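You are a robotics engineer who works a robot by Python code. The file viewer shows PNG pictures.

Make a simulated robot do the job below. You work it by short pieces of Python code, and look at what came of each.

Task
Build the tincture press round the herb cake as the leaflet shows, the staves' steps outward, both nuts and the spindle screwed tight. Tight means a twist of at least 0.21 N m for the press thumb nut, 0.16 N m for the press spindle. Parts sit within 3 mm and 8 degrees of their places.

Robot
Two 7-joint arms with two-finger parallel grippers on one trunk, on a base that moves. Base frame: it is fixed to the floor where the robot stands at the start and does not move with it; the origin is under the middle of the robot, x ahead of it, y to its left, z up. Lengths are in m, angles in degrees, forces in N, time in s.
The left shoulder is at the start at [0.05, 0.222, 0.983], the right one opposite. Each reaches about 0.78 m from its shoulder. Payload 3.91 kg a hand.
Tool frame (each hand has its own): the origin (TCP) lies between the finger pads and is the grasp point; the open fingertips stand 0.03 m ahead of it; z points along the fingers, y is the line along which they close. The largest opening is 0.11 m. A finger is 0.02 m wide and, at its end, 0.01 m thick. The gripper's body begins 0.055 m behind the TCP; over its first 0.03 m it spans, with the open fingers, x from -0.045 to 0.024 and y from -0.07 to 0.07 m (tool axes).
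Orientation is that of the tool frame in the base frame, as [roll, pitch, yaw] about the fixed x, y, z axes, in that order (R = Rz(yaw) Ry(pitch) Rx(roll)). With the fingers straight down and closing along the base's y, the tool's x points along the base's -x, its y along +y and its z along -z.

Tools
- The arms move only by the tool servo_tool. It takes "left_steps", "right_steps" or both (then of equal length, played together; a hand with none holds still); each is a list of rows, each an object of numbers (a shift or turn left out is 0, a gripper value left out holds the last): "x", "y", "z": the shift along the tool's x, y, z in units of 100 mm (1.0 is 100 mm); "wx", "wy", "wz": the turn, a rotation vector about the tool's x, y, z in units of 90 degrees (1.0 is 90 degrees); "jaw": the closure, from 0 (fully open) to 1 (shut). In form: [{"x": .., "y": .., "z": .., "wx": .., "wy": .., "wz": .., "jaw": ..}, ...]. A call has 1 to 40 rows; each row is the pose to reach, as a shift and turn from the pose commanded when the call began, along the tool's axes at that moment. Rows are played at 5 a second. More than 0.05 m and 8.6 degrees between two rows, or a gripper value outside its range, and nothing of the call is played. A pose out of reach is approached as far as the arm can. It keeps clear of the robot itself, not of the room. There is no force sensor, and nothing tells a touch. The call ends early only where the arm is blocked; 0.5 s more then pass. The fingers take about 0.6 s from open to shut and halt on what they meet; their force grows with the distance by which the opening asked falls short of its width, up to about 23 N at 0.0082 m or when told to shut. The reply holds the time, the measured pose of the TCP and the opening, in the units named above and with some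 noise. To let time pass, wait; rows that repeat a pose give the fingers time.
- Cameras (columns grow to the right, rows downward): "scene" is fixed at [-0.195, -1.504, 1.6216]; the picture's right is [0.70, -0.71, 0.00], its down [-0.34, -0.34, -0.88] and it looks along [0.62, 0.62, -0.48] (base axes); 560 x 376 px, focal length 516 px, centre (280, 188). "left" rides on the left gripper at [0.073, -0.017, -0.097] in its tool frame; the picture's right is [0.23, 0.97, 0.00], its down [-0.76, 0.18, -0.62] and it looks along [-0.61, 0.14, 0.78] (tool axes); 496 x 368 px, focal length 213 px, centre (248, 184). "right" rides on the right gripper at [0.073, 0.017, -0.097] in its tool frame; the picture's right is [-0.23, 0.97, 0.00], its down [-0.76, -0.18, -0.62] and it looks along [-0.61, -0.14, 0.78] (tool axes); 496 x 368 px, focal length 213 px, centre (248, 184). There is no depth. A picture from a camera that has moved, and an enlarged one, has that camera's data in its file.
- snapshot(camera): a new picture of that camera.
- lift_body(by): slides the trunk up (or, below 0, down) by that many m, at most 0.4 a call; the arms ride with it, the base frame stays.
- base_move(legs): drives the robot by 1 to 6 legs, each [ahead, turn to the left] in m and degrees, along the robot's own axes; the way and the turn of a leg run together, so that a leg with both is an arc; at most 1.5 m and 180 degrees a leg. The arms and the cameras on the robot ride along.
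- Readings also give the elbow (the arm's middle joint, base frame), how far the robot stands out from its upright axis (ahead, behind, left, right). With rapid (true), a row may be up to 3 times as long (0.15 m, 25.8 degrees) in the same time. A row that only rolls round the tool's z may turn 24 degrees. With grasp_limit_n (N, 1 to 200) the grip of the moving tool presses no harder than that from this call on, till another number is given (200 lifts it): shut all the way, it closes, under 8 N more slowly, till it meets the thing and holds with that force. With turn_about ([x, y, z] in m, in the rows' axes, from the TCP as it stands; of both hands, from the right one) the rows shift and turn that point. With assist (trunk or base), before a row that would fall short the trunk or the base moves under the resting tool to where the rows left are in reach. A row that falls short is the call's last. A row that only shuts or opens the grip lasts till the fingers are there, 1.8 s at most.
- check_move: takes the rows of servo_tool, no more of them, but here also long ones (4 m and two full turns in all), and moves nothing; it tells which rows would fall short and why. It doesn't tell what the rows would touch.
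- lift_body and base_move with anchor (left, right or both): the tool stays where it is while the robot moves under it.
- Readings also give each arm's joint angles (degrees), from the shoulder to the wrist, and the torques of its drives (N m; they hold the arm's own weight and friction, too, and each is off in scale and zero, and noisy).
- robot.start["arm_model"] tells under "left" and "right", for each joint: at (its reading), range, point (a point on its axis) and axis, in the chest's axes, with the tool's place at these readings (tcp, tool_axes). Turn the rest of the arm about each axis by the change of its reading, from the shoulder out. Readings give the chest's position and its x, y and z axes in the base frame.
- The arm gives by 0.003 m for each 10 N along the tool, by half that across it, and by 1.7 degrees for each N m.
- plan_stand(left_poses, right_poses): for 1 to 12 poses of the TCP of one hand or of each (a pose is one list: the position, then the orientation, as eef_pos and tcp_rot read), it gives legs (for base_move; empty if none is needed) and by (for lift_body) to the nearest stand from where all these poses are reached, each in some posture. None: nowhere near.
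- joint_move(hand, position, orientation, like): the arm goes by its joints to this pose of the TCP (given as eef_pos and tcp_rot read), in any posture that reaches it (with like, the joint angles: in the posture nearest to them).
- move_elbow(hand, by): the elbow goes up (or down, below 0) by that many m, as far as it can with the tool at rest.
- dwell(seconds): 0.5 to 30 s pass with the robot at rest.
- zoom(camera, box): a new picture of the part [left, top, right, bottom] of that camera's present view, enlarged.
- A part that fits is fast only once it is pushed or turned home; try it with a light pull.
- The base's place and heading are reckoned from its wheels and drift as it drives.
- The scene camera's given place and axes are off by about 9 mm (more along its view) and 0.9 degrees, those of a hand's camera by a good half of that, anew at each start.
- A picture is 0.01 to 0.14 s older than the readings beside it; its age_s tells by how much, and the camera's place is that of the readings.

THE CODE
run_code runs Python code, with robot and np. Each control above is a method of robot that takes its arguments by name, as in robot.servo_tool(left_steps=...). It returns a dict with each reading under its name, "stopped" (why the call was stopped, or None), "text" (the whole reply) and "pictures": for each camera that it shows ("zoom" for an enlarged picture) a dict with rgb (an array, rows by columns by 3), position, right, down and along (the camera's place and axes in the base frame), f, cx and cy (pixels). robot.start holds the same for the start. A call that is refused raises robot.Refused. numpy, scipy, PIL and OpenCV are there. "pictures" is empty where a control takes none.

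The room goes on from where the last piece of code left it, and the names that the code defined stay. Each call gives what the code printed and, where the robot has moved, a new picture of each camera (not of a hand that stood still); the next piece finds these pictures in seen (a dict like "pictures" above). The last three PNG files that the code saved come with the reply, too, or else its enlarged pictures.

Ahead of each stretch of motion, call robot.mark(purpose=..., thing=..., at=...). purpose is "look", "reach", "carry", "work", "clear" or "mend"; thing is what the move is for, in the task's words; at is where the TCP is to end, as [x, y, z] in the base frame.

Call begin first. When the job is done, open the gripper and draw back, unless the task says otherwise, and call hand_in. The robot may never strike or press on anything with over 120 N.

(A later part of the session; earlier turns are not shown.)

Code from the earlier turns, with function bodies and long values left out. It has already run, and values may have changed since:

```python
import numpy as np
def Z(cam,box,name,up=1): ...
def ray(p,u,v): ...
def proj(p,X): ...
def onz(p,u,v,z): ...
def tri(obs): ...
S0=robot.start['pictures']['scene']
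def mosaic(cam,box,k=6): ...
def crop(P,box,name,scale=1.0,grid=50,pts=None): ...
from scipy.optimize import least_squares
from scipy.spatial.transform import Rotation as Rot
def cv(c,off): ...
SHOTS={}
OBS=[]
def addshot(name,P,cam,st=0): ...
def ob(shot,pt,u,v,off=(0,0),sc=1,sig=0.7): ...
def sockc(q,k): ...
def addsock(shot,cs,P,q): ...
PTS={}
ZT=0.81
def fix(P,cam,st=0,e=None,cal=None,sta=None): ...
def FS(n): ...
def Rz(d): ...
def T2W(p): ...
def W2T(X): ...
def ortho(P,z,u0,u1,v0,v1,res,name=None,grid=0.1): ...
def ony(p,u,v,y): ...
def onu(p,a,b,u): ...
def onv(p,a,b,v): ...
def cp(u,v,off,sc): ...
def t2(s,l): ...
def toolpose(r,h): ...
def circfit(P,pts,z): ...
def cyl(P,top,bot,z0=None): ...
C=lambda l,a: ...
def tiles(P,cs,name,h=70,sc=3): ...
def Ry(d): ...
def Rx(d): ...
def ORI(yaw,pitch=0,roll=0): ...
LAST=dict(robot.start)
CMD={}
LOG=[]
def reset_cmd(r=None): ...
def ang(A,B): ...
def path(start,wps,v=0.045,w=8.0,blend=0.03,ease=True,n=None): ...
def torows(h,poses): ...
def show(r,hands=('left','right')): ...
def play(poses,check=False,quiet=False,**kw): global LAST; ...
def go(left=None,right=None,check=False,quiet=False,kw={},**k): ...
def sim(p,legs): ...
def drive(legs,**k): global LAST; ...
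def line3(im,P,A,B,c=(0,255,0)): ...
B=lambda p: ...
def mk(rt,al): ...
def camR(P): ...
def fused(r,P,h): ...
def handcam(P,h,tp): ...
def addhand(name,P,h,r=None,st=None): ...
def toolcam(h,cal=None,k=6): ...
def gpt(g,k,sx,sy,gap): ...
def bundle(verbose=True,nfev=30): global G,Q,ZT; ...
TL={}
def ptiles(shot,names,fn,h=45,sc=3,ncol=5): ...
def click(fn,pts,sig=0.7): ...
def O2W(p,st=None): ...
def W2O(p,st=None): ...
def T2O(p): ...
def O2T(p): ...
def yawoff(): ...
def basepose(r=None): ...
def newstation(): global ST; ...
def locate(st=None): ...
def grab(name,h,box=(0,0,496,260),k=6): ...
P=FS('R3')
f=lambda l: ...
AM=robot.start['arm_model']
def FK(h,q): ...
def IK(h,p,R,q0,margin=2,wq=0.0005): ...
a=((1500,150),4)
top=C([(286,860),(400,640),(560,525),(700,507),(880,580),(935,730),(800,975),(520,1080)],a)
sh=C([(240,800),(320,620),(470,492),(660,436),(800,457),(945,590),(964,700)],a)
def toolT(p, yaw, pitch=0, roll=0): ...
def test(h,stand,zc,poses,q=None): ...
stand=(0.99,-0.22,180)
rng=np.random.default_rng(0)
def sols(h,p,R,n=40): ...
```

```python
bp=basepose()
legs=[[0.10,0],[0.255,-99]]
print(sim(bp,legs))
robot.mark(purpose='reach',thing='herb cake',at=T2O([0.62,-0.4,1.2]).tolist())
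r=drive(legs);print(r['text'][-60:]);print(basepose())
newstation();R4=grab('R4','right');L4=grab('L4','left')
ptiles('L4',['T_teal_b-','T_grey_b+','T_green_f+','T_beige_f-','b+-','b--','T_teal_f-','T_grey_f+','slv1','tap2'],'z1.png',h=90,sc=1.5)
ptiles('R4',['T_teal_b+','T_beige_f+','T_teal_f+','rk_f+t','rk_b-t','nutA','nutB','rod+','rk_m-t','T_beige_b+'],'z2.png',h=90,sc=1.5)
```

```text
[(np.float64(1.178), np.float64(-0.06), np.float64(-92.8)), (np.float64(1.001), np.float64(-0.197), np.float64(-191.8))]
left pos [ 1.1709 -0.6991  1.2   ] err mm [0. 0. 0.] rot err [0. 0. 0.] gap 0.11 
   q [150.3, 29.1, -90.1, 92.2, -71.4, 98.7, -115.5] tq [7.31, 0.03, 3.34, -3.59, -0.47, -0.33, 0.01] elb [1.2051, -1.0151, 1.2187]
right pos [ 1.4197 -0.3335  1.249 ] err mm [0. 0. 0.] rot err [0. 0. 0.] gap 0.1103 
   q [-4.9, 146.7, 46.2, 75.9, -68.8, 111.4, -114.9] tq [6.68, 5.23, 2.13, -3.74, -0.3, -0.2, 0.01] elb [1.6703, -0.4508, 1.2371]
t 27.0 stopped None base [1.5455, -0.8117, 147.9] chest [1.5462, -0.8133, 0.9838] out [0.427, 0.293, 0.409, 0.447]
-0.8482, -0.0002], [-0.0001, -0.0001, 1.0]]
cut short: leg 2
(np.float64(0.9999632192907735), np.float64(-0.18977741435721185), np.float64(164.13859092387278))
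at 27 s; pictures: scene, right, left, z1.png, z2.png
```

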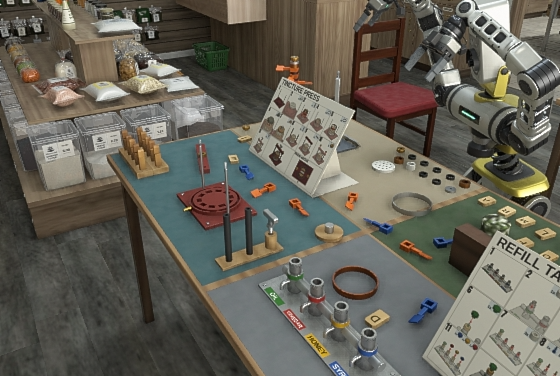

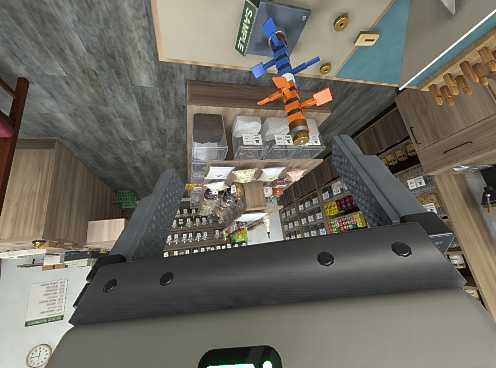

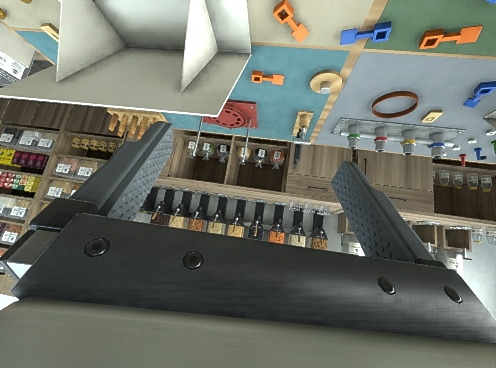

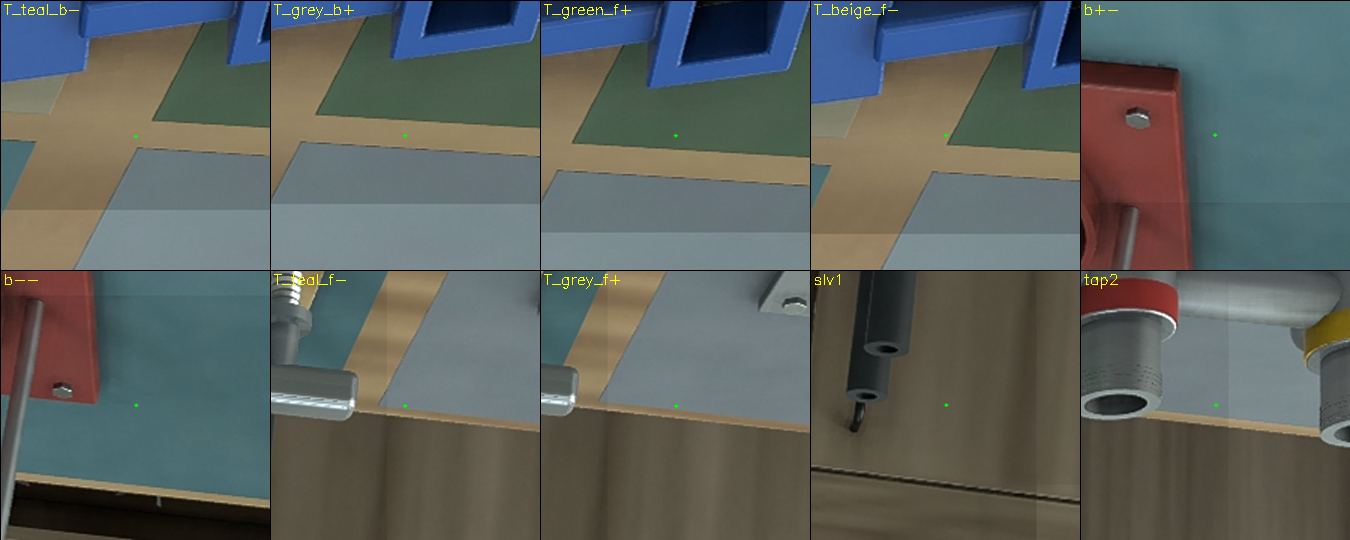

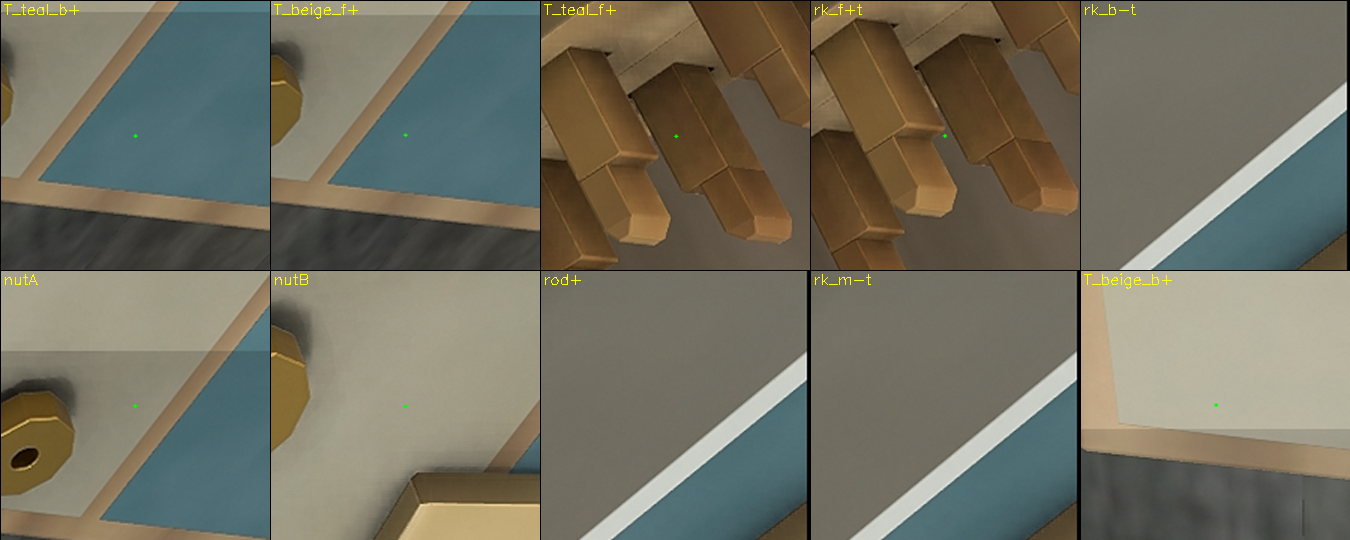

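```python
click('z1.png',[(36,141),(301,142),(573,143),(845,138),(1138,118),(62,390),(599,402),(865,394),(1115,404)],1.0)
click('z2.png',[(38,180),(289,180),(1119,422)],1.0)
locate()
ptiles('R4',['nutA','nutB'],'z1.png',ncol=2,h=60)
bp=basepose()
CAKE=np.array([0.624,-0.5365]);REL=np.array([0.285,-0.245])
qq=test('left',bp,0.984,[((0.66,-0.53,0.96),185,20),((0.634,-0.5365,0.85),185,20),((0.45,-0.4,0.92),175,20),((0.295,-0.245,0.85),170,20),((0.62,-0.06,0.92),180,0),((0.62,-0.06,0.835),180,0)])
def jpath(h,q0,q1,n=9):
    bp=basepose();c=LAST['chest position'][2]
    for t in np.linspace(0,1,n):
        p,R,pts,_=FK(h,np.array(q0)*(1-t)+np.array(q1)*t);f=lambda x:np.round(Rz(bp[2])@x+[bp[0],bp[1],c],2)
        print(round(t,2),f(p),'z axis',np.round(Rz(bp[2])@R[:,2],2),'elbow',f(pts[3]),'wrist',f(pts[5]))
q1=test('right',bp,0.984,[((0.66,0.0,1.15),110,10)],q=[131,58,-92,111,-69,104,-125])
jpath('right',LAST['right_joint angles'],q1)
test('right',bp,0.984,[((0.6,-0.2,1.0),100,0),((0.581,-0.309,0.84),90,0)],q=q1)
```

```text
STA [-0.0109 -0.1089  0.0459] rms 1.71 max 7.2 base [  0.9979  -0.192  165.8908]
left (0.66, -0.53, 0.96) 185 20 err 0.0 0.0 [ 116.  106.  -70.  134.  -78.  113. -132.] elbow [ 0.88 -0.69  0.96]
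left (0.634, -0.5365, 0.85) 185 20 err 0.0 0.0 [ 107.  115.  -91.  139.  -97.   90. -138.] elbow [ 0.93 -0.69  0.95]
left (0.45, -0.4, 0.92) 175 20 err 0.0 0.0 [ 107.   65.  -90.  103.  -94.   90. -134.] elbow [ 0.7  -0.62  1.03]
left (0.295, -0.245, 0.85) 170 20 err 0.0 0.0 [  95.   22.  -92.   45.  -96.   76. -151.] elbow [ 0.6  -0.42  1.01]
left (0.62, -0.06, 0.92) 180 0 err 0.0 0.0 [110.   8. -90.  87. -70.  94. -86.] elbow [ 0.62 -0.35  1.09]
left (0.62, -0.06, 0.835) 180 0 err 0.0 0.0 [102.   8. -96.  92. -78.  85. -84.] elbow [ 0.61 -0.35  1.05]
right (0.66, 0.0, 1.15) 110 10 err 0.0 0.0 [ 149.   18. -105.   75.  -47.  113.  -69.] elbow [0.87 0.15 1.23]
0.0 [0.73 0.23 1.25] z axis [-0.25  0.52 -0.82] elbow [1.01 0.19 1.24] wrist [0.78 0.13 1.41]
0.12 [0.83 0.34 1.22] z axis [-0.32  0.31 -0.89] elbow [1.09 0.24 1.18] wrist [0.89 0.28 1.39]
0.25 [0.87 0.4  1.14] z axis [-0.44  0.02 -0.9 ] elbow [1.12 0.28 1.1 ] wrist [0.96 0.39 1.31]
0.38 [0.84 0.4  1.06] z axis [-0.5  -0.3  -0.81] elbow [1.1  0.32 1.02] wrist [0.93 0.46 1.22]
0.5 [0.76 0.35 1.03] z axis [-0.42 -0.55 -0.72] elbow [1.02 0.33 0.99] wrist [0.84 0.46 1.17]
0.62 [0.68 0.26 1.05] z axis [-0.24 -0.65 -0.72] elbow [0.94 0.33 1.  ] wrist [0.73 0.38 1.18]
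0.75 [0.64 0.15 1.09] z axis [-0.07 -0.54 -0.84] elbow [0.87 0.29 1.06] wrist [0.66 0.26 1.25]
0.88 [0.64 0.06 1.12] z axis [-0.01 -0.24 -0.97] elbow [0.85 0.23 1.15] wrist [0.64 0.1  1.31]
1.0 [0.66 0.   1.15] z axis [-0.06  0.16 -0.98] elbow [0.87 0.15 1.23] wrist [ 0.67 -0.03  1.34]
right (0.6, -0.2, 1.0) 100 0 err 0.0 0.0 [ 132.   -8. -105.   67.  -44.   90.  -45.] elbow [0.78 0.03 1.18]
right (0.581, -0.309, 0.84) 90 0 err 12.9 4.8 [ 98. -21. -90.  62. -82.  86. -21.] elbow [ 0.71 -0.02  1.02]
at 27 s; pictures: z1.png
```

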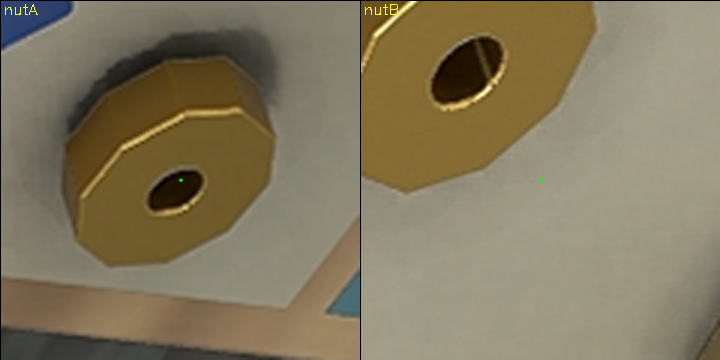

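```python
OBS.append(('R4','nutA',TL['z1.png'][1][0][1]+176/3,TL['z1.png'][1][0][2]+191/3,0.7));OBS.append(('R4','nutB',TL['z1.png'][1][1][1]+(468-360)/3,TL['z1.png'][1][1][2]+72/3,0.7))
bundle()
def W(p,yaw,pitch=0,jaw=None,sp=None,roll=0,ahead=0.0):
    R=ORI(yaw+yawoff(),pitch,roll);return (T2O(p)-R[:,2]*ahead,R,jaw,sp)
def gapj(g): return 1-g/0.11
def tcpT(h,r=None):
    p,R=toolpose(r or LAST,h);return O2T(p)
def mark(purpose,thing,w): robot.mark(purpose=purpose,thing=thing,at=[float(x) for x in (w[0] if isinstance(w,tuple) else w)])
print(W2T(PTS['nutA']),W2T(PTS['nutB']),basepose(),tcpT('left'))
pre=W([*CAKE,0.827],172,20,gapj(0.094),ahead=0.022+0.085)
wp=[W([0.62,-0.47,1.06],170,28),pre]
print(go(wp,check=True))
print(go(wp+[W([*CAKE,0.827],172,20,ahead=0.022),W([0.6,-0.5,0.9],172,20,ahead=0.022),W([*REL,0.9],168,20,ahead=0.022),W([*REL,0.827],168,20,ahead=0.022)],check=True))
```

```text
scene [6.9 4.3 1.1] [0.1  0.36 0.14] sd [1.9 1.3 3.2] [0.03 0.05 0.03]
left [-6.2 -0.7  4.7] [ 0.2  -0.37 -0.22] sd [0.2 0.5 0.7] [0.05 0.05 0.04]
right [-3.7 -4.6 -8.5] [ 0.45  0.2  -0.13] sd [0.1 0.5 0.7] [0.04 0.05 0.04]
Q [  0.6588  -0.403    0.8261 -15.2611   0.0491   0.0204   0.0145] sd [1.2 0.8 1.3] ZT 0.8002 G [ 0.0236 -0.0654  0.0457  0.0251  0.0097  0.0283  0.0005] STA {0: array([0., 0., 0.]), 1: array([ 0.0179, -0.0134,  0.0032]), 2: array([ 0.0149, -0.0595,  0.0153]), 3: array([-0.0099, -0.108 ,  0.0449])}
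rms 0.7667766982654997 [('S', ('sock', -90, 1), array([-2.5, -0.3])), ('S', ('sock', 126, 0), array([-0.6,  2.3])), ('S', ('sock', 126, 2), array([ 1. , -2.4])), ('R4', 'T_beige_f+', array([5.1, 0.7]))]
shot err {'R1': [0.19, 0.08, -0.26, -0.01, 0.0, 0.02], 'L1': [-0.14, -0.13, -0.3, 0.04, -0.02, 0.02], 'R2': [-0.03, -0.22, 0.07, -0.01, -0.01, -0.03], 'R3': [0.02, 0.15, -0.05, 0.0, -0.01, -0.03], 'R4': [0.15, 0.12, 0.02, -0.03, 0.02, 0.05], 'L4': [0.0, 0.03, -0.15, -0.01, -0.02, -0.03]}
[0.3635 0.5044 0.8165] [0.4061 0.3801 0.8165] (np.float64(0.9981745458085777), np.float64(-0.19213064257881368), np.float64(165.85137706866425)) [ 0.6059 -0.1983  1.2   ]
every row is in reach
every row is in reach
at 27 s; pictures: scene
```

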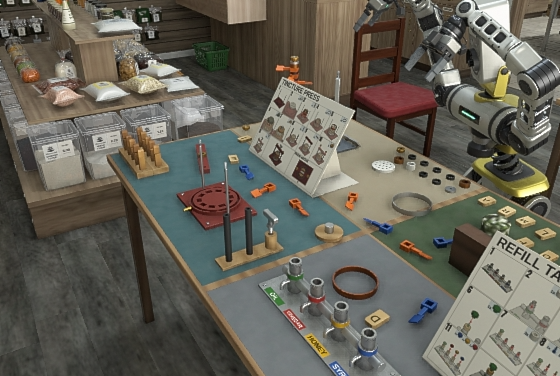

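```python
mark('reach','herb cake',pre)
r=go(wp)
def circT(c,r,z,n=72): return np.array([T2W([c[0]+r*np.cos(a),c[1]+r*np.sin(a),z]) for a in np.linspace(0,2*np.pi,n,endpoint=False)])
def view(P,X,name,pad=60,maxw=1100,curves=None,dots=True):
    uv=proj(P,X);H,W_=P['rgb'].shape[:2]
    b=[max(0,uv[:,0].min()-pad),max(0,uv[:,1].min()-pad),min(W_,uv[:,0].max()+pad),min(H,uv[:,1].max()+pad)];b=[int(x) for x in b]
    sc=min(4,maxw/max(b[2]-b[0],b[3]-b[1]));crop(P,b,name,sc,50,uv if dots else None);VW[name]=(P,(b[0],b[1]),sc);return b,sc
VW={}
def vp(name,l): P,o,sc=VW[name];return [cp(x,y,o,sc) for x,y in l]
grab('L5','left');view(FS('L5'),np.vstack([circT(CAKE,0.0377,0.835),circT(CAKE,0.0337,0.839)]),'z1.png',pad=200)
```

```text
left pos [ 1.1162 -1.0397  0.9283] err mm [-1.3  2.8  0.8] rot err [ 0.17 -0.08 -0.24] gap 0.0937 
   q [131.3, 112.7, -88.2, 135.0, -82.1, 111.8, -151.1] tq [1.74, -6.5, 3.76, -0.85, -0.08, -0.2, 0.07] elb [1.2994, -1.2501, 0.919]
t 30.2 stopped None base [1.5455, -0.8116, 147.9] chest [1.5469, -0.8146, 0.9846] out [0.427, 0.293, 0.563, 0.448]
at 30 s; pictures: scene, left, z1.png
```

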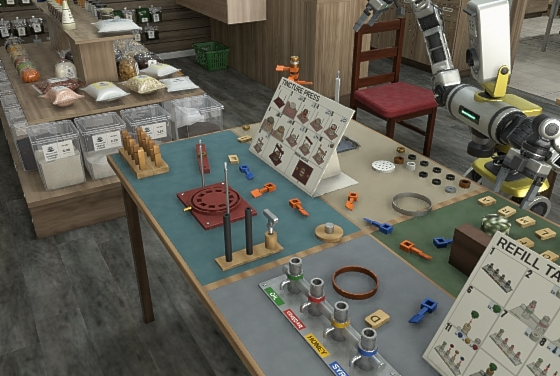

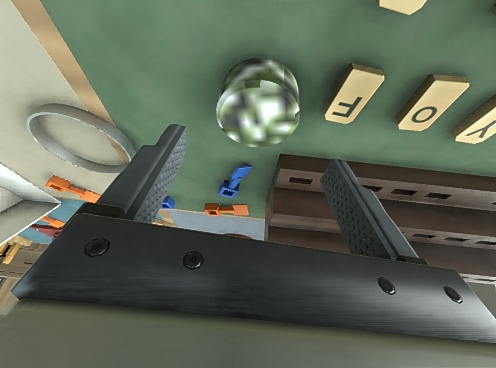

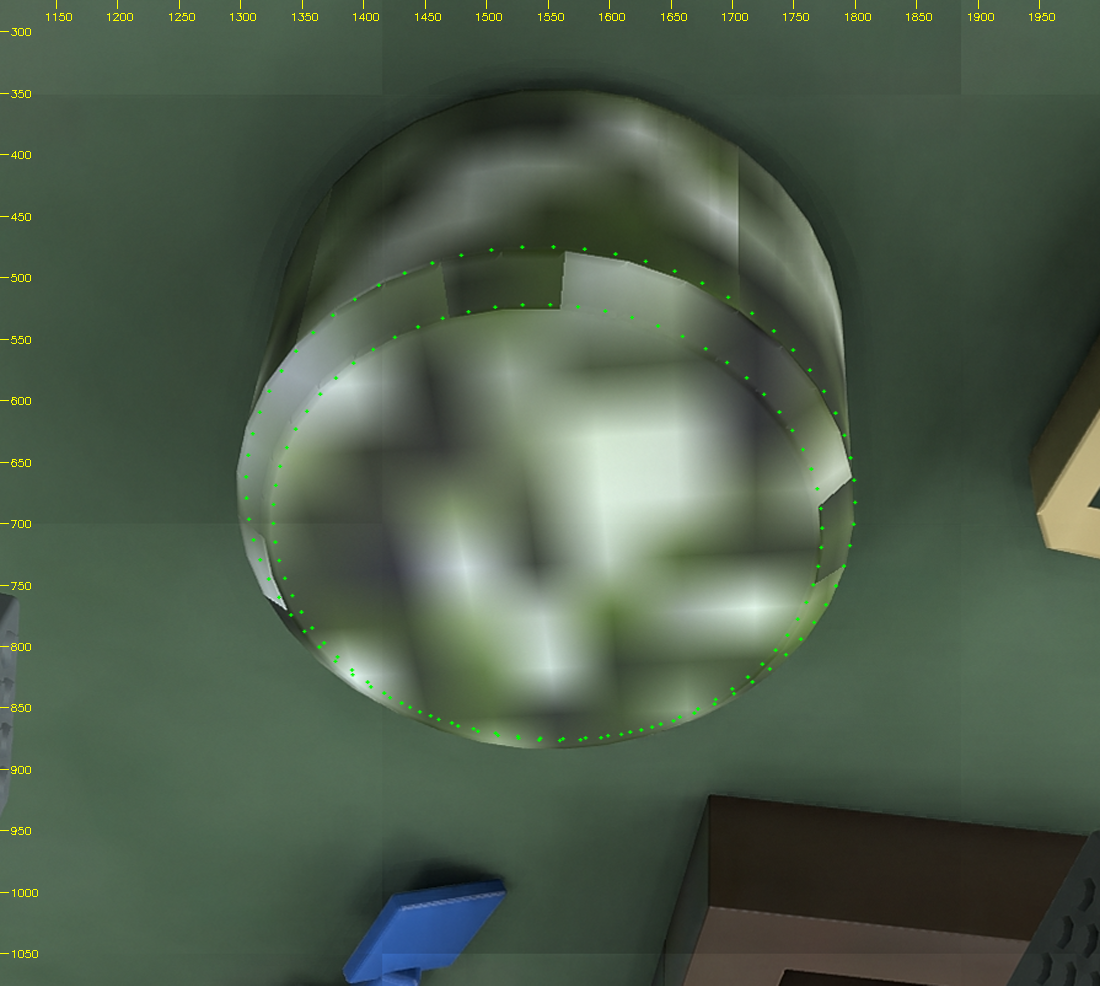

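```python
def sync(h,g=0.6,tp=None):
    p,R=tp or toolpose(LAST,h);p0,R0=CMD[h]
    CMD[h]=(p0+g*(p-p0),R0@Rot.from_rotvec(g*Rot.from_matrix(R0.T@R).as_rotvec()).as_matrix())
def grip(h,j,n=1,**kw):
    return play({h:[(*CMD[h],j)]*n},**kw)
sync('left',0.8,SHOTS['L5']['tool'])
CAKE=CAKE+[-0.0005,0.0005]
g=W([*CAKE,0.827],172,20,ahead=0.022,sp=0.03)
mark('reach','herb cake',g)
r=go([g]);print(O2T(r['left_elbow']))
r=grip('left',1.0,grasp_limit_n=14)
```

```text
left pos [ 1.0901 -1.0317  0.8459] err mm [-0.9 -2.5 -1.8] rot err [-0.04 -0.09  0.33] gap 0.0937 
   q [113.8, 116.8, -96.4, 136.4, -95.3, 90.2, -154.1] tq [1.65, -3.01, 5.05, 0.27, -0.02, -0.21, 0.03] elb [1.3306, -1.2655, 0.9353]
t 31.6 stopped None base [1.5455, -0.8116, 147.9] chest [1.5461, -0.8128, 0.9841] out [0.427, 0.293, 0.555, 0.448]
[ 0.9314 -0.6886  0.9353]
left pos [ 1.0902 -1.0318  0.8461] err mm [-0.8 -2.6 -1.6] rot err [-0.04 -0.09  0.33] gap 0.0749 
   q [113.8, 116.8, -96.3, 136.5, -95.3, 90.2, -154.1] tq [1.13, -3.6, 4.79, -0.16, -0.04, -0.31, 0.01] elb [1.3306, -1.2655, 0.9353]
t 32.8 stopped None base [1.5455, -0.8116, 147.9] chest [1.5462, -0.8128, 0.9841] out [0.427, 0.293, 0.555, 0.448]
at 33 s; pictures: scene, left
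```

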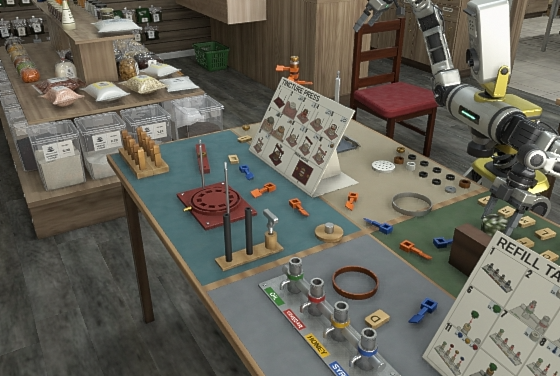

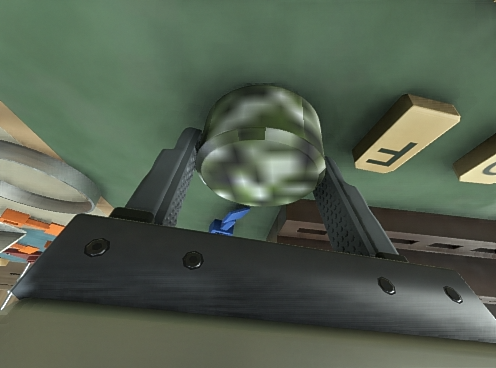

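```python
dz=tcpT('left')[2]-O2T(CMD['left'][0])[2];print(dz)
ZC=0.827+dz
g=W([*REL,ZC+0.02],168,20,ahead=0.022)
mark('carry','herb cake',W([*REL,ZC],168,20,ahead=0.022))
r=go([W([0.62,-0.53,0.90],172,20,ahead=0.022),W([0.52,-0.41,0.91],170,20,ahead=0.022)]);print(O2T(r['left_elbow']))
if r['left_elbow'][2]>0.93:
    r=go([W([0.30,-0.26,0.89],168,20,ahead=0.022),g]);print(O2T(r['left_elbow']),tcpT('left'))
```

```text
-0.0015732376572898943
left pos [ 1.0305 -0.8809  0.9295] err mm [-0.4 -3.1 -1.2] rot err [-0.01 -0.22  0.2 ] gap 0.0749 
   q [111.6, 76.3, -87.8, 119.2, -88.7, 94.3, -132.9] tq [7.19, -2.47, 5.69, -0.79, -0.32, -0.39, 0.0] elb [1.1621, -1.1725, 1.018]
t 34.7 stopped None base [1.5455, -0.8116, 147.9] chest [1.5461, -0.8129, 0.984] out [0.427, 0.293, 0.569, 0.447]
[ 0.7425 -0.6517  1.018 ]
left pos [ 0.8552 -0.6483  0.8638] err mm [-2.4  0.7 -2.3] rot err [-0.19  0.23  0.03] gap 0.0749 
   q [97.1, 20.8, -93.2, 42.3, -93.5, 76.2, -155.6] tq [16.91, -0.57, 4.57, -0.43, -0.04, -0.41, -0.02] elb [1.0975, -0.8993, 1.0196]
t 37.1 stopped None base [1.5455, -0.8116, 147.9] chest [1.5453, -0.814, 0.9843] out [0.695, 0.293, 0.369, 0.448]
[ 0.5974 -0.4114  1.0196] [ 0.2898 -0.2467  0.8638]
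at 37 s; pictures: scene, left
```

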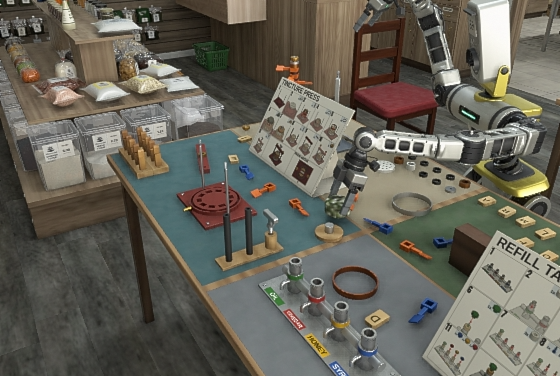

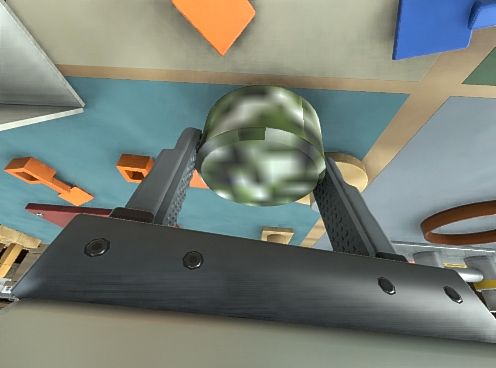

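```python
sync('left',0.9)
p=CMD['left'][0].copy();p[2]=0.8457
r=go([(p,CMD['left'][1],None,0.012)]);print(tcpT('left'))
r=grip('left',gapj(0.096),quiet=True)
STR=np.array([0.6218,-0.0585])
pre=W([*STR,0.90],165,0,gapj(0.098))
mark('reach','strainer disc',pre)
p,R=CMD['left']
r=go([(p-R[:,2]*0.075,R),W([0.53,-0.23,0.94],168,8),W([0.60,-0.11,0.93],165,0),pre]);print(O2T(r['left_elbow']),tcpT('left'))
grab('L6','left');view(FS('L6'),np.vstack([circT(STR,0.0404,0.8102)]),'z1.png',pad=200)
Z('scene',[305,185,365,245],'z2.png',1.5);
```

```text
left pos [ 0.8576 -0.6499  0.8465] err mm [ 2.2 -1.5  0.8] rot err [-0.02  0.02  0.1 ] gap 0.0749 
   q [95.5, 21.5, -93.5, 43.9, -94.1, 74.5, -154.4] tq [16.81, 0.62, 4.27, -0.08, -0.12, -0.44, -0.04] elb [1.0986, -0.9007, 1.0107]
t 37.7 stopped None base [1.5455, -0.8116, 147.9] chest [1.5453, -0.814, 0.9843] out [0.694, 0.293, 0.373, 0.448]
[ 0.2926 -0.2474  0.8465]
left pos [ 1.2299 -0.5702  0.9015] err mm [1.1 0.6 1.5] rot err [-0.14 -0.03  0.23] gap 0.0977 
   q [107.4, 7.6, -90.1, 88.3, -72.6, 92.8, -99.5] tq [12.09, 1.46, 5.62, -1.14, -0.03, -0.11, 0.03] elb [1.1327, -0.8422, 1.0714]
t 41.4 stopped None base [1.5455, -0.8116, 147.9] chest [1.5457, -0.8137, 0.983] out [0.442, 0.293, 0.293, 0.447]
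[ 0.6134 -0.3463  1.0714] [ 0.6226 -0.0576  0.9015]
at 41 s; pictures: scene, left, z1.png, z2.png
```

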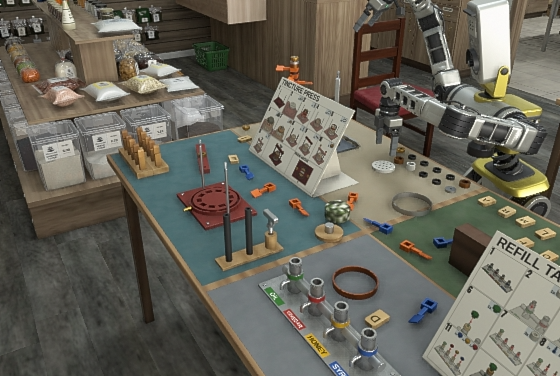

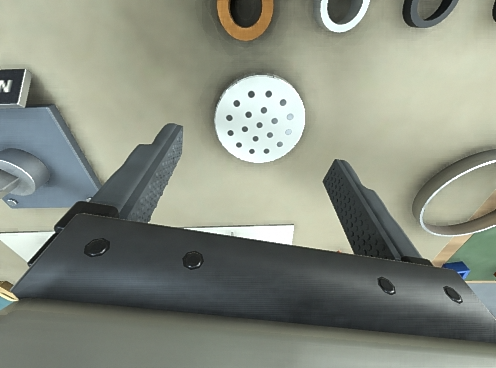

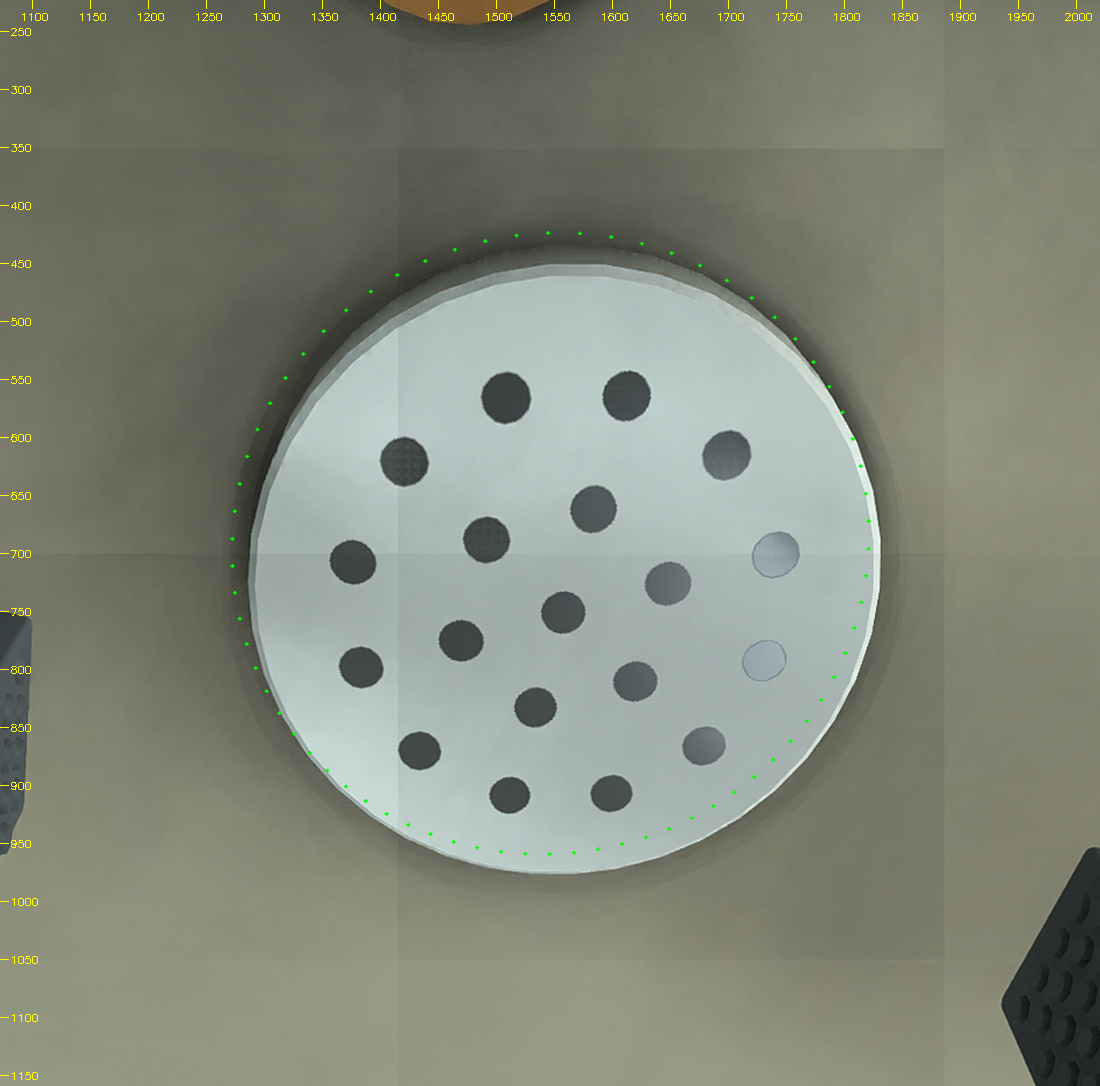

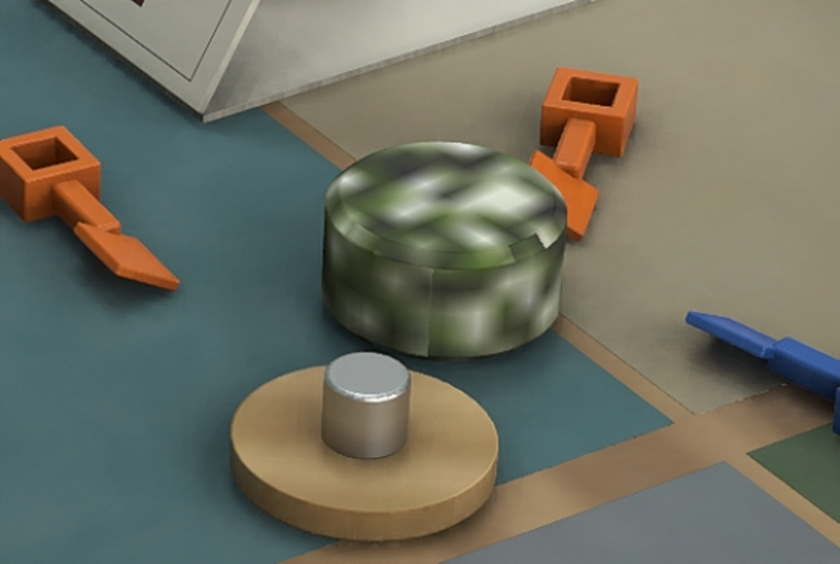

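```python
X,e=tri([(FS('L6'),*vp('z1.png',[(563,612)])[0]),(FS('S'),*cp(376,253,(2150,650),2.5))]);print(W2T(X),e)
c=W2T(onz(FS('L6'),*vp('z1.png',[(563,612)])[0],0.8102));print(c)
STR=c[:2]
sync('left',0.9,SHOTS['L6']['tool'])
g=W([*STR,0.8335],165,0,sp=0.025)
mark('reach','strainer disc',g)
r=go([g]);print(tcpT('left'))
```

```text
[ 0.6194 -0.0606  0.8125] [array([ 2.6, -2.6]), array([-0.9, -0.3])]
[ 0.618  -0.0603  0.8102]
left pos [ 1.2253 -0.5717  0.8342] err mm [ 0.6 -0.3  0.7] rot err [ 0.47 -0.19  0.23] gap 0.0977 
   q [101.0, 9.0, -94.8, 92.1, -79.3, 86.1, -98.3] tq [12.71, 1.3, 6.05, -0.82, 0.07, -0.01, -0.03] elb [1.1248, -0.8442, 1.0363]
t 42.5 stopped None base [1.5455, -0.8116, 147.9] chest [1.5457, -0.8137, 0.983] out [0.445, 0.293, 0.302, 0.447]
[ 0.6187 -0.0604  0.8342]
at 43 s; pictures: scene, left
```

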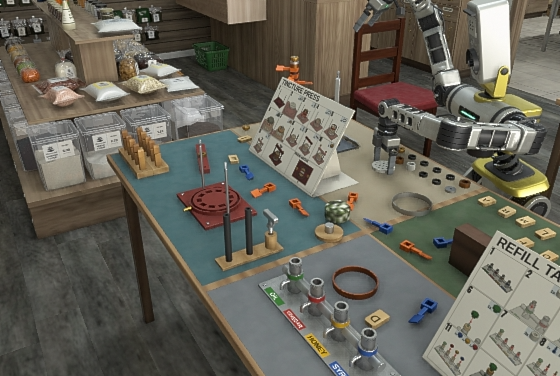

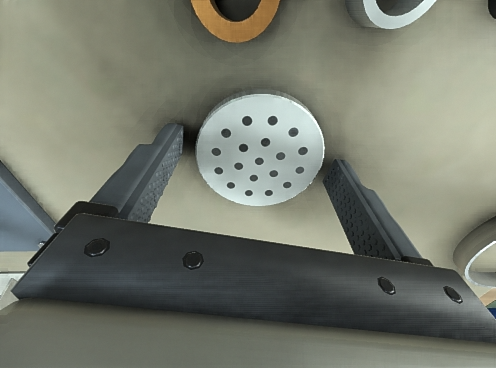

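```python
def sview(pts,name,pad=50,maxw=1000,dots=True):
    uv=proj(fix(S0,'scene'),pts);b=[uv[:,0].min()-pad/6-1,uv[:,1].min()-pad/6-1,uv[:,0].max()+pad/6+1,uv[:,1].max()+pad/6+1]
    b=[int(max(0,b[0])),int(max(0,b[1])),int(min(560,b[2]+1)),int(min(376,b[3]+1))]
    P=fix(mosaic('scene',b,6),'scene');view(P,pts,name,pad,maxw,dots=dots);return P
def tips(h,tp=None,gap=None,z=0.03):
    p,R=tp or toolpose(LAST,h);g=(gap or LAST[h+'_finger_gap'])/2
    return np.array([O2W(p+R@[sx*0.01,sy*(g+t),z]) for sx in(1,-1) for sy in(1,-1) for t in(0,0.01)])
sview(np.vstack([tips('left'),circT(STR,0.0404,0.8002,24)]),'z1.png');
```

```text
at 43 s; pictures: z1.png
```

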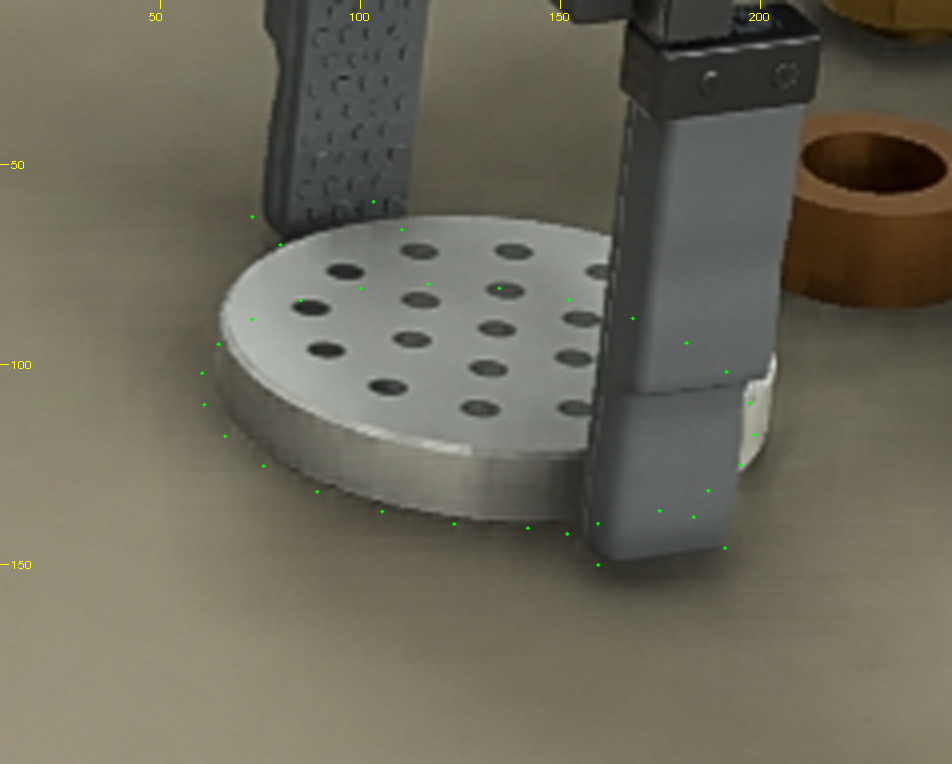

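```python
sync('left',0.6)
p=CMD['left'][0].copy();p[2]=0.8318
r=play({'left':[(p,CMD['left'][1],gapj(0.09)),(p,CMD['left'][1],gapj(0.09)),(p,CMD['left'][1],1.0)]},grasp_limit_n=200)
ZSTR=tcpT('left')[2];print(tcpT('left'))
if 0.074<r['left_finger_gap']<0.083:
    g=W([0.575,-0.48,1.0],165,0)
    mark('carry','strainer disc',g)
    r=go([W([*STR,0.88],165,0),W([0.60,-0.25,0.97],165,0),g]);print(O2T(r['left_elbow']))
bp=basepose()
q1=test('right',bp,0.984,[((0.62,-0.16,1.2),125,25)],q=[150,10,-105,75,-47,110,-69])
jpath('right',LAST['right_joint angles'],q1)
HP=np.array([0.521,-0.3095]);a=np.radians(35);PN=HP+0.059*np.array([np.cos(a),np.sin(a)])
print(go(right=[W([0.62,-0.1,1.15],125,10),W([*PN,0.92],125,0),W([*PN,0.835],125,0)],check=True))
test('right',bp,0.984,[((*PN,0.92),125,0),((*PN,0.838),125,0)],q=q1)
```

```text
left pos [ 1.2261 -0.5721  0.8325] err mm [ 1.  -0.5  0.7] rot err [ 0.19 -0.07  0.09] gap 0.0789 
   q [100.7, 9.1, -95.0, 92.2, -79.5, 85.9, -98.3] tq [12.66, 1.31, 5.87, -0.87, 0.09, 0.01, 0.01] elb [1.1226, -0.8401, 1.0376]
t 43.8 stopped None base [1.5455, -0.8116, 147.9] chest [1.5457, -0.8137, 0.983] out [0.445, 0.293, 0.302, 0.447]
[ 0.6196 -0.0605  0.8325]
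left pos [ 1.0551 -0.9589  1.0019] err mm [-0.1 -1.1  1.9] rot err [ 0.25  0.2  -0.37] gap 0.0789 
   q [147.7, 74.0, -115.4, 104.3, -67.2, 115.3, -149.1] tq [6.51, -7.66, 5.37, -1.37, -0.05, 0.05, 0.06] elb [1.1835, -1.1815, 1.059]
t 46.7 stopped None base [1.5455, -0.8116, 147.9] chest [1.5455, -0.8122, 0.9816] out [0.427, 0.293, 0.568, 0.447]
[ 0.7656 -0.6537  1.059 ]
right (0.62, -0.16, 1.2) 125 25 err 3.9 1.7 [ 158.  -21. -123.   36.  -36.  113.  -95.] elbow [ 0.87 -0.05  1.23]
0.0 [0.73 0.23 1.25] z axis [-0.25  0.52 -0.82] elbow [1.   0.19 1.24] wrist [0.78 0.13 1.4 ]
0.12 [0.84 0.37 1.21] z axis [-0.38  0.19 -0.91] elbow [1.09 0.26 1.16] wrist [0.91 0.33 1.38]
0.25 [0.86 0.43 1.09] z axis [-0.54 -0.22 -0.82] elbow [1.1  0.31 1.06] wrist [0.96 0.47 1.25]
0.38 [0.78 0.41 1.  ] z axis [-0.53 -0.59 -0.61] elbow [1.03 0.33 0.98] wrist [0.88 0.53 1.12]
0.5 [0.66 0.32 1.  ] z axis [-0.3  -0.82 -0.49] elbow [0.92 0.32 0.96] wrist [0.71 0.47 1.09]
0.62 [0.58 0.18 1.05] z axis [-0.02 -0.82 -0.57] elbow [0.83 0.27 1.02] wrist [0.58 0.33 1.16]
0.75 [0.56 0.03 1.11] z axis [ 0.11 -0.58 -0.81] elbow [0.78 0.18 1.12] wrist [0.54 0.14 1.27]
0.88 [ 0.58 -0.08  1.16] z axis [ 0.   -0.15 -0.99] elbow [0.8  0.07 1.2 ] wrist [ 0.58 -0.05  1.34]
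1.0 [ 0.62 -0.16  1.19] z axis [-0.27  0.33 -0.9 ] elbow [ 0.87 -0.05  1.23] wrist [ 0.67 -0.22  1.37]
right hand would fall short: row 2, 3, 4, 5, 6, 7, 8, 9, 10, 11, 12, 13, 14, 15, 16, 17, 18 (row 2: joint 2, 6 at its end (1 is at the shoulder); short by 0.029 m and 2.0 degrees; another posture of the arm reaches the last pose; with assist the robot looks for a place from which the rows are in reach)
right (np.float64(0.5693299706130506), np.float64(-0.2756589902552883), 0.92) 125 0 err 4.7 1.7 [110. -21. -90.  54. -71.  93. -63.] elbow [ 0.73 -0.02  1.08]
right (np.float64(0.5693299706130506), np.float64(-0.2756589902552883), 0.838) 125 0 err 2.1 0.8 [ 97. -21. -90.  58. -83.  91. -60.] elbow [ 0.71 -0.02  1.02]
at 47 s; pictures: scene, left
```

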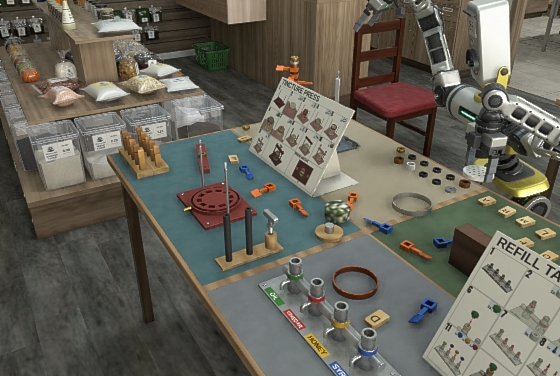

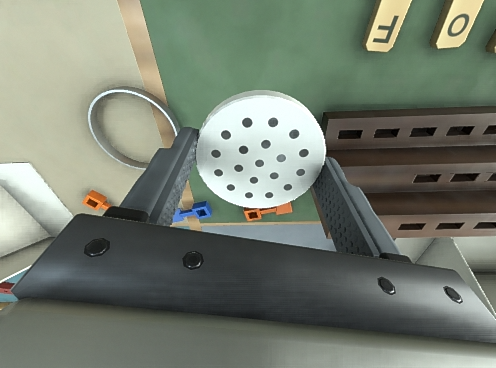

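```python
print('mixer top',W2T(tri([(FS('S'),294*6,(58-40)*6),(FS('R2'),2500-449/0.75,1300-265/0.75)])[0]),'post',W2T(tri([(FS('S'),338.3*6,(71-40)*6),(FS('R2'),2500-659/0.75,1300-117/0.75)])[0]))
for tgt in [((0.76,0.02,1.0),140,0),((0.78,0.05,0.98),150,10),((0.72,-0.05,1.0),130,0)]:
    q1=test('right',bp,0.982,[tgt],q=[135,50,-100,115,-69,104,-90])
    jpath('right',LAST['right_joint angles'],q1,7)
for adeg in (35,50,65):
    a=np.radians(adeg);PN=HP+0.059*np.array([np.cos(a),np.sin(a)])
    test('right',bp,0.982,[((*PN.round(3),0.90),90+adeg,0),((*PN.round(3),0.838),90+adeg,0)],q=[110,-15,-100,60,-71,93,-63])
```

```text
mixer top [0.5483 0.4302 1.0932] post [0.5793 0.1797 1.0967]
right (0.76, 0.02, 1.0) 140 0 err 0.0 0.0 [136.  46. -95. 122. -48.  97. -77.] elbow [0.9  0.27 1.14]
0.0 [0.73 0.23 1.25] z axis [-0.25  0.52 -0.82] elbow [1.   0.19 1.24] wrist [0.78 0.13 1.4 ]
0.17 [0.83 0.33 1.2 ] z axis [-0.31  0.33 -0.89] elbow [1.1  0.24 1.17] wrist [0.89 0.27 1.37]
0.33 [0.85 0.36 1.1 ] z axis [-0.42  0.02 -0.91] elbow [1.13 0.29 1.08] wrist [0.93 0.35 1.28]
0.5 [0.79 0.31 1.04] z axis [-0.43 -0.3  -0.85] elbow [1.09 0.32 1.01] wrist [0.88 0.36 1.2 ]
0.67 [0.74 0.2  1.02] z axis [-0.29 -0.47 -0.83] elbow [1.01 0.33 0.99] wrist [0.79 0.29 1.18]
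0.83 [0.73 0.08 1.02] z axis [-0.1  -0.37 -0.92] elbow [0.93 0.32 1.05] wrist [0.75 0.15 1.2 ]
1.0 [0.76 0.02 1.  ] z axis [-0.  0. -1.] elbow [0.9  0.27 1.14] wrist [0.76 0.02 1.19]
right (0.78, 0.05, 0.98) 150 10 err 0.0 0.0 [138.  54. -94. 133. -55.  97. -84.] elbow [0.93 0.29 1.12]
0.0 [0.73 0.23 1.25] z axis [-0.25  0.52 -0.82] elbow [1.   0.19 1.24] wrist [0.78 0.13 1.4 ]
0.17 [0.83 0.32 1.2 ] z axis [-0.28  0.38 -0.88] elbow [1.1  0.24 1.18] wrist [0.89 0.25 1.37]
0.33 [0.86 0.35 1.11] z axis [-0.38  0.12 -0.92] elbow [1.14 0.28 1.09] wrist [0.93 0.33 1.28]
0.5 [0.81 0.31 1.04] z axis [-0.43 -0.16 -0.89] elbow [1.11 0.31 1.02] wrist [0.89 0.34 1.21]
0.67 [0.76 0.21 1.01] z axis [-0.35 -0.31 -0.88] elbow [1.04 0.33 1.  ] wrist [0.83 0.27 1.18]
0.83 [0.75 0.1  1.  ] z axis [-0.22 -0.23 -0.95] elbow [0.96 0.33 1.04] wrist [0.79 0.15 1.18]
1.0 [0.78 0.05 0.98] z axis [-0.15  0.09 -0.98] elbow [0.93 0.29 1.12] wrist [0.81 0.03 1.17]
right (0.72, -0.05, 1.0) 130 0 err 0.0 0.0 [134.  29. -95. 112. -48.  92. -63.] elbow [0.85 0.21 1.17]
0.0 [0.73 0.23 1.25] z axis [-0.25  0.52 -0.82] elbow [1.   0.19 1.24] wrist [0.78 0.13 1.4 ]
0.17 [0.83 0.34 1.19] z axis [-0.34  0.29 -0.9 ] elbow [1.1  0.25 1.16] wrist [0.89 0.29 1.36]
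0.33 [0.83 0.37 1.09] z axis [-0.47 -0.07 -0.88] elbow [1.12 0.3  1.06] wrist [0.92 0.38 1.26]
0.5 [0.75 0.3  1.03] z axis [-0.46 -0.42 -0.78] elbow [1.05 0.33 0.99] wrist [0.84 0.38 1.18]
0.67 [0.68 0.17 1.03] z axis [-0.27 -0.58 -0.77] elbow [0.95 0.33 0.99] wrist [0.73 0.28 1.17]
0.83 [0.68 0.02 1.03] z axis [-0.06 -0.43 -0.9 ] elbow [0.87 0.29 1.06] wrist [0.7  0.11 1.2 ]
1.0 [ 0.72 -0.05  1.  ] z axis [-0. -0. -1.] elbow [0.85 0.21 1.17] wrist [ 0.72 -0.05  1.19]
right (np.float64(0.569), np.float64(-0.276), 0.9) 125 0 err 4.1 1.5 [107. -21. -90.  55. -73.  93. -62.] elbow [ 0.72 -0.02  1.06]
right (np.float64(0.569), np.float64(-0.276), 0.838) 125 0 err 2.4 0.9 [ 98. -21. -90.  58. -83.  91. -60.] elbow [ 0.71 -0.02  1.02]
right (np.float64(0.559), np.float64(-0.264), 0.9) 140 0 err 2.0 0.7 [107. -21. -90.  53. -74.  94. -80.] elbow [ 0.72 -0.02  1.06]
right (np.float64(0.559), np.float64(-0.264), 0.838) 140 0 err 0.0 0.0 [ 98. -21. -91.  55. -82.  91. -78.] elbow [ 0.71 -0.02  1.02]
right (np.float64(0.546), np.float64(-0.256), 0.9) 155 0 err 2.4 0.9 [106. -21. -90.  50. -75.  94. -98.] elbow [ 0.72 -0.02  1.06]
right (np.float64(0.546), np.float64(-0.256), 0.838) 155 0 err 0.2 0.1 [ 97. -21. -90.  52. -83.  92. -96.] elbow [ 0.71 -0.02  1.02]
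at 47 s; pictures: none, as the robot has not moved
```

```python
for hd in (215,230,245):
    st=(bp[0],bp[1],hd);sh=np.array(bp[:2])+(Rz(hd)@[0.05,-0.222,0])[:2]
    adeg=np.degrees(np.arctan2(*(sh-HP)[::-1]));a=np.radians(adeg);PN=(HP+0.059*np.array([np.cos(a),np.sin(a)])).round(3)
    print(hd,sh,adeg)
    test('right',st,0.982,[((0.6,-0.35,1.15),hd-60,20),((*PN,0.92),round(90+adeg),0),((*PN,0.838),round(90+adeg),0)])
```

```text
215 [ 0.8289 -0.0381] 41.393986203033215
right (0.6, -0.35, 1.15) 155 20 err 56.1 19.8 [-41. 145.  90.  93. -66. 105. -62.] elbow [ 0.6  -0.01  1.18]
right (np.float64(0.565), np.float64(-0.27), 0.92) 131 0 err 0.0 0.0 [-57. 134.  74. 109. -66.  91. -36.] elbow [0.56 0.02 1.1 ]
right (np.float64(0.565), np.float64(-0.27), 0.838) 131 0 err 0.0 0.0 [-64. 133.  68. 114. -75.  80. -34.] elbow [0.55 0.02 1.07]
230 [ 0.795  -0.0869] 39.093619003658446
right (0.6, -0.35, 1.15) 170 20 err 11.1 5.0 [-27. 145.  72.  90. -60. 113. -72.] elbow [ 0.6  -0.08  1.21]
right (np.float64(0.567), np.float64(-0.272), 0.92) 129 0 err 0.0 0.0 [-36. 114.  56. 122. -65.  93. -29.] elbow [0.53 0.01 1.09]
right (np.float64(0.567), np.float64(-0.272), 0.838) 129 0 err 0.0 0.0 [-45. 112.  49. 127. -76.  82. -27.] elbow [0.52 0.01 1.06]
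245 [ 0.7748 -0.1428] 33.29467874215044
right (0.6, -0.35, 1.15) 185 20 err 0.0 0.0 [ -0. 141.  42.  98. -51. 110. -88.] elbow [ 0.61 -0.08  1.22]
right (np.float64(0.57), np.float64(-0.277), 0.92) 123 0 err 0.0 0.0 [ 22. 133. -14. 132. -51.  75. -35.] elbow [0.6  0.   1.17]
right (np.float64(0.57), np.float64(-0.277), 0.838) 123 0 err 0.0 0.0 [ 14. 127. -21. 138. -66.  62. -28.] elbow [ 0.57 -0.02  1.16]
at 47 s; pictures: none, as the robot has not moved
```

```python
q1=test('right',bp,0.982,[((0.84,0.26,1.0),135,10)],q=[140,75,-100,130,-69,104,-100])
jpath('right',LAST['right_joint angles'],q1,7)
q2=test('right',bp,0.982,[((0.80,0.20,1.0),135,10)],q=[140,70,-100,130,-69,104,-100])
jpath('right',LAST['right_joint angles'],q2,7)
```

```text
right (0.84, 0.26, 1.0) 135 10 err 46.9 4.1 [ 168.   85. -127.  121.  -72.  113. -112.] elbow [1.05 0.33 1.02]
0.0 [0.73 0.23 1.25] z axis [-0.25  0.52 -0.82] elbow [1.   0.19 1.24] wrist [0.78 0.13 1.4 ]
0.17 [0.88 0.33 1.23] z axis [-0.2   0.48 -0.85] elbow [1.12 0.21 1.19] wrist [0.91 0.24 1.39]
0.33 [0.95 0.39 1.13] z axis [-0.26  0.27 -0.93] elbow [1.18 0.24 1.1 ] wrist [1.   0.34 1.3 ]
0.5 [0.93 0.39 1.02] z axis [-0.33  0.02 -0.94] elbow [1.18 0.27 1.01] wrist [0.99 0.38 1.2 ]
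0.67 [0.86 0.34 0.98] z axis [-0.32 -0.14 -0.94] elbow [1.13 0.3  0.97] wrist [0.92 0.37 1.15]
0.83 [0.81 0.28 0.98] z axis [-0.25 -0.11 -0.96] elbow [1.08 0.33 0.97] wrist [0.86 0.31 1.16]
1.0 [0.8  0.24 0.99] z axis [-0.19  0.09 -0.98] elbow [1.05 0.33 1.02] wrist [0.83 0.23 1.18]
right (0.8, 0.2, 1.0) 135 10 err 0.0 0.0 [ 158.   77. -116.  125.  -64.  113. -101.] elbow [1.03 0.32 1.06]
0.0 [0.73 0.23 1.25] z axis [-0.25  0.52 -0.82] elbow [1.   0.19 1.24] wrist [0.78 0.13 1.4 ]
0.17 [0.86 0.33 1.22] z axis [-0.22  0.45 -0.87] elbow [1.12 0.22 1.19] wrist [0.9  0.24 1.38]
0.33 [0.93 0.37 1.12] z axis [-0.27  0.23 -0.93] elbow [1.17 0.25 1.1 ] wrist [0.98 0.33 1.3 ]
0.5 [0.9  0.36 1.03] z axis [-0.33 -0.03 -0.94] elbow [1.16 0.28 1.02] wrist [0.96 0.37 1.21]
0.67 [0.84 0.31 0.99] z axis [-0.3  -0.17 -0.94] elbow [1.11 0.31 0.98] wrist [0.89 0.34 1.17]
0.83 [0.8  0.24 0.99] z axis [-0.2  -0.12 -0.97] elbow [1.06 0.33 1.  ] wrist [0.84 0.26 1.18]
1.0 [0.8 0.2 1. ] z axis [-0.12  0.12 -0.98] elbow [1.03 0.32 1.06] wrist [0.82 0.18 1.19]
at 47 s; pictures: none, as the robot has not moved
```

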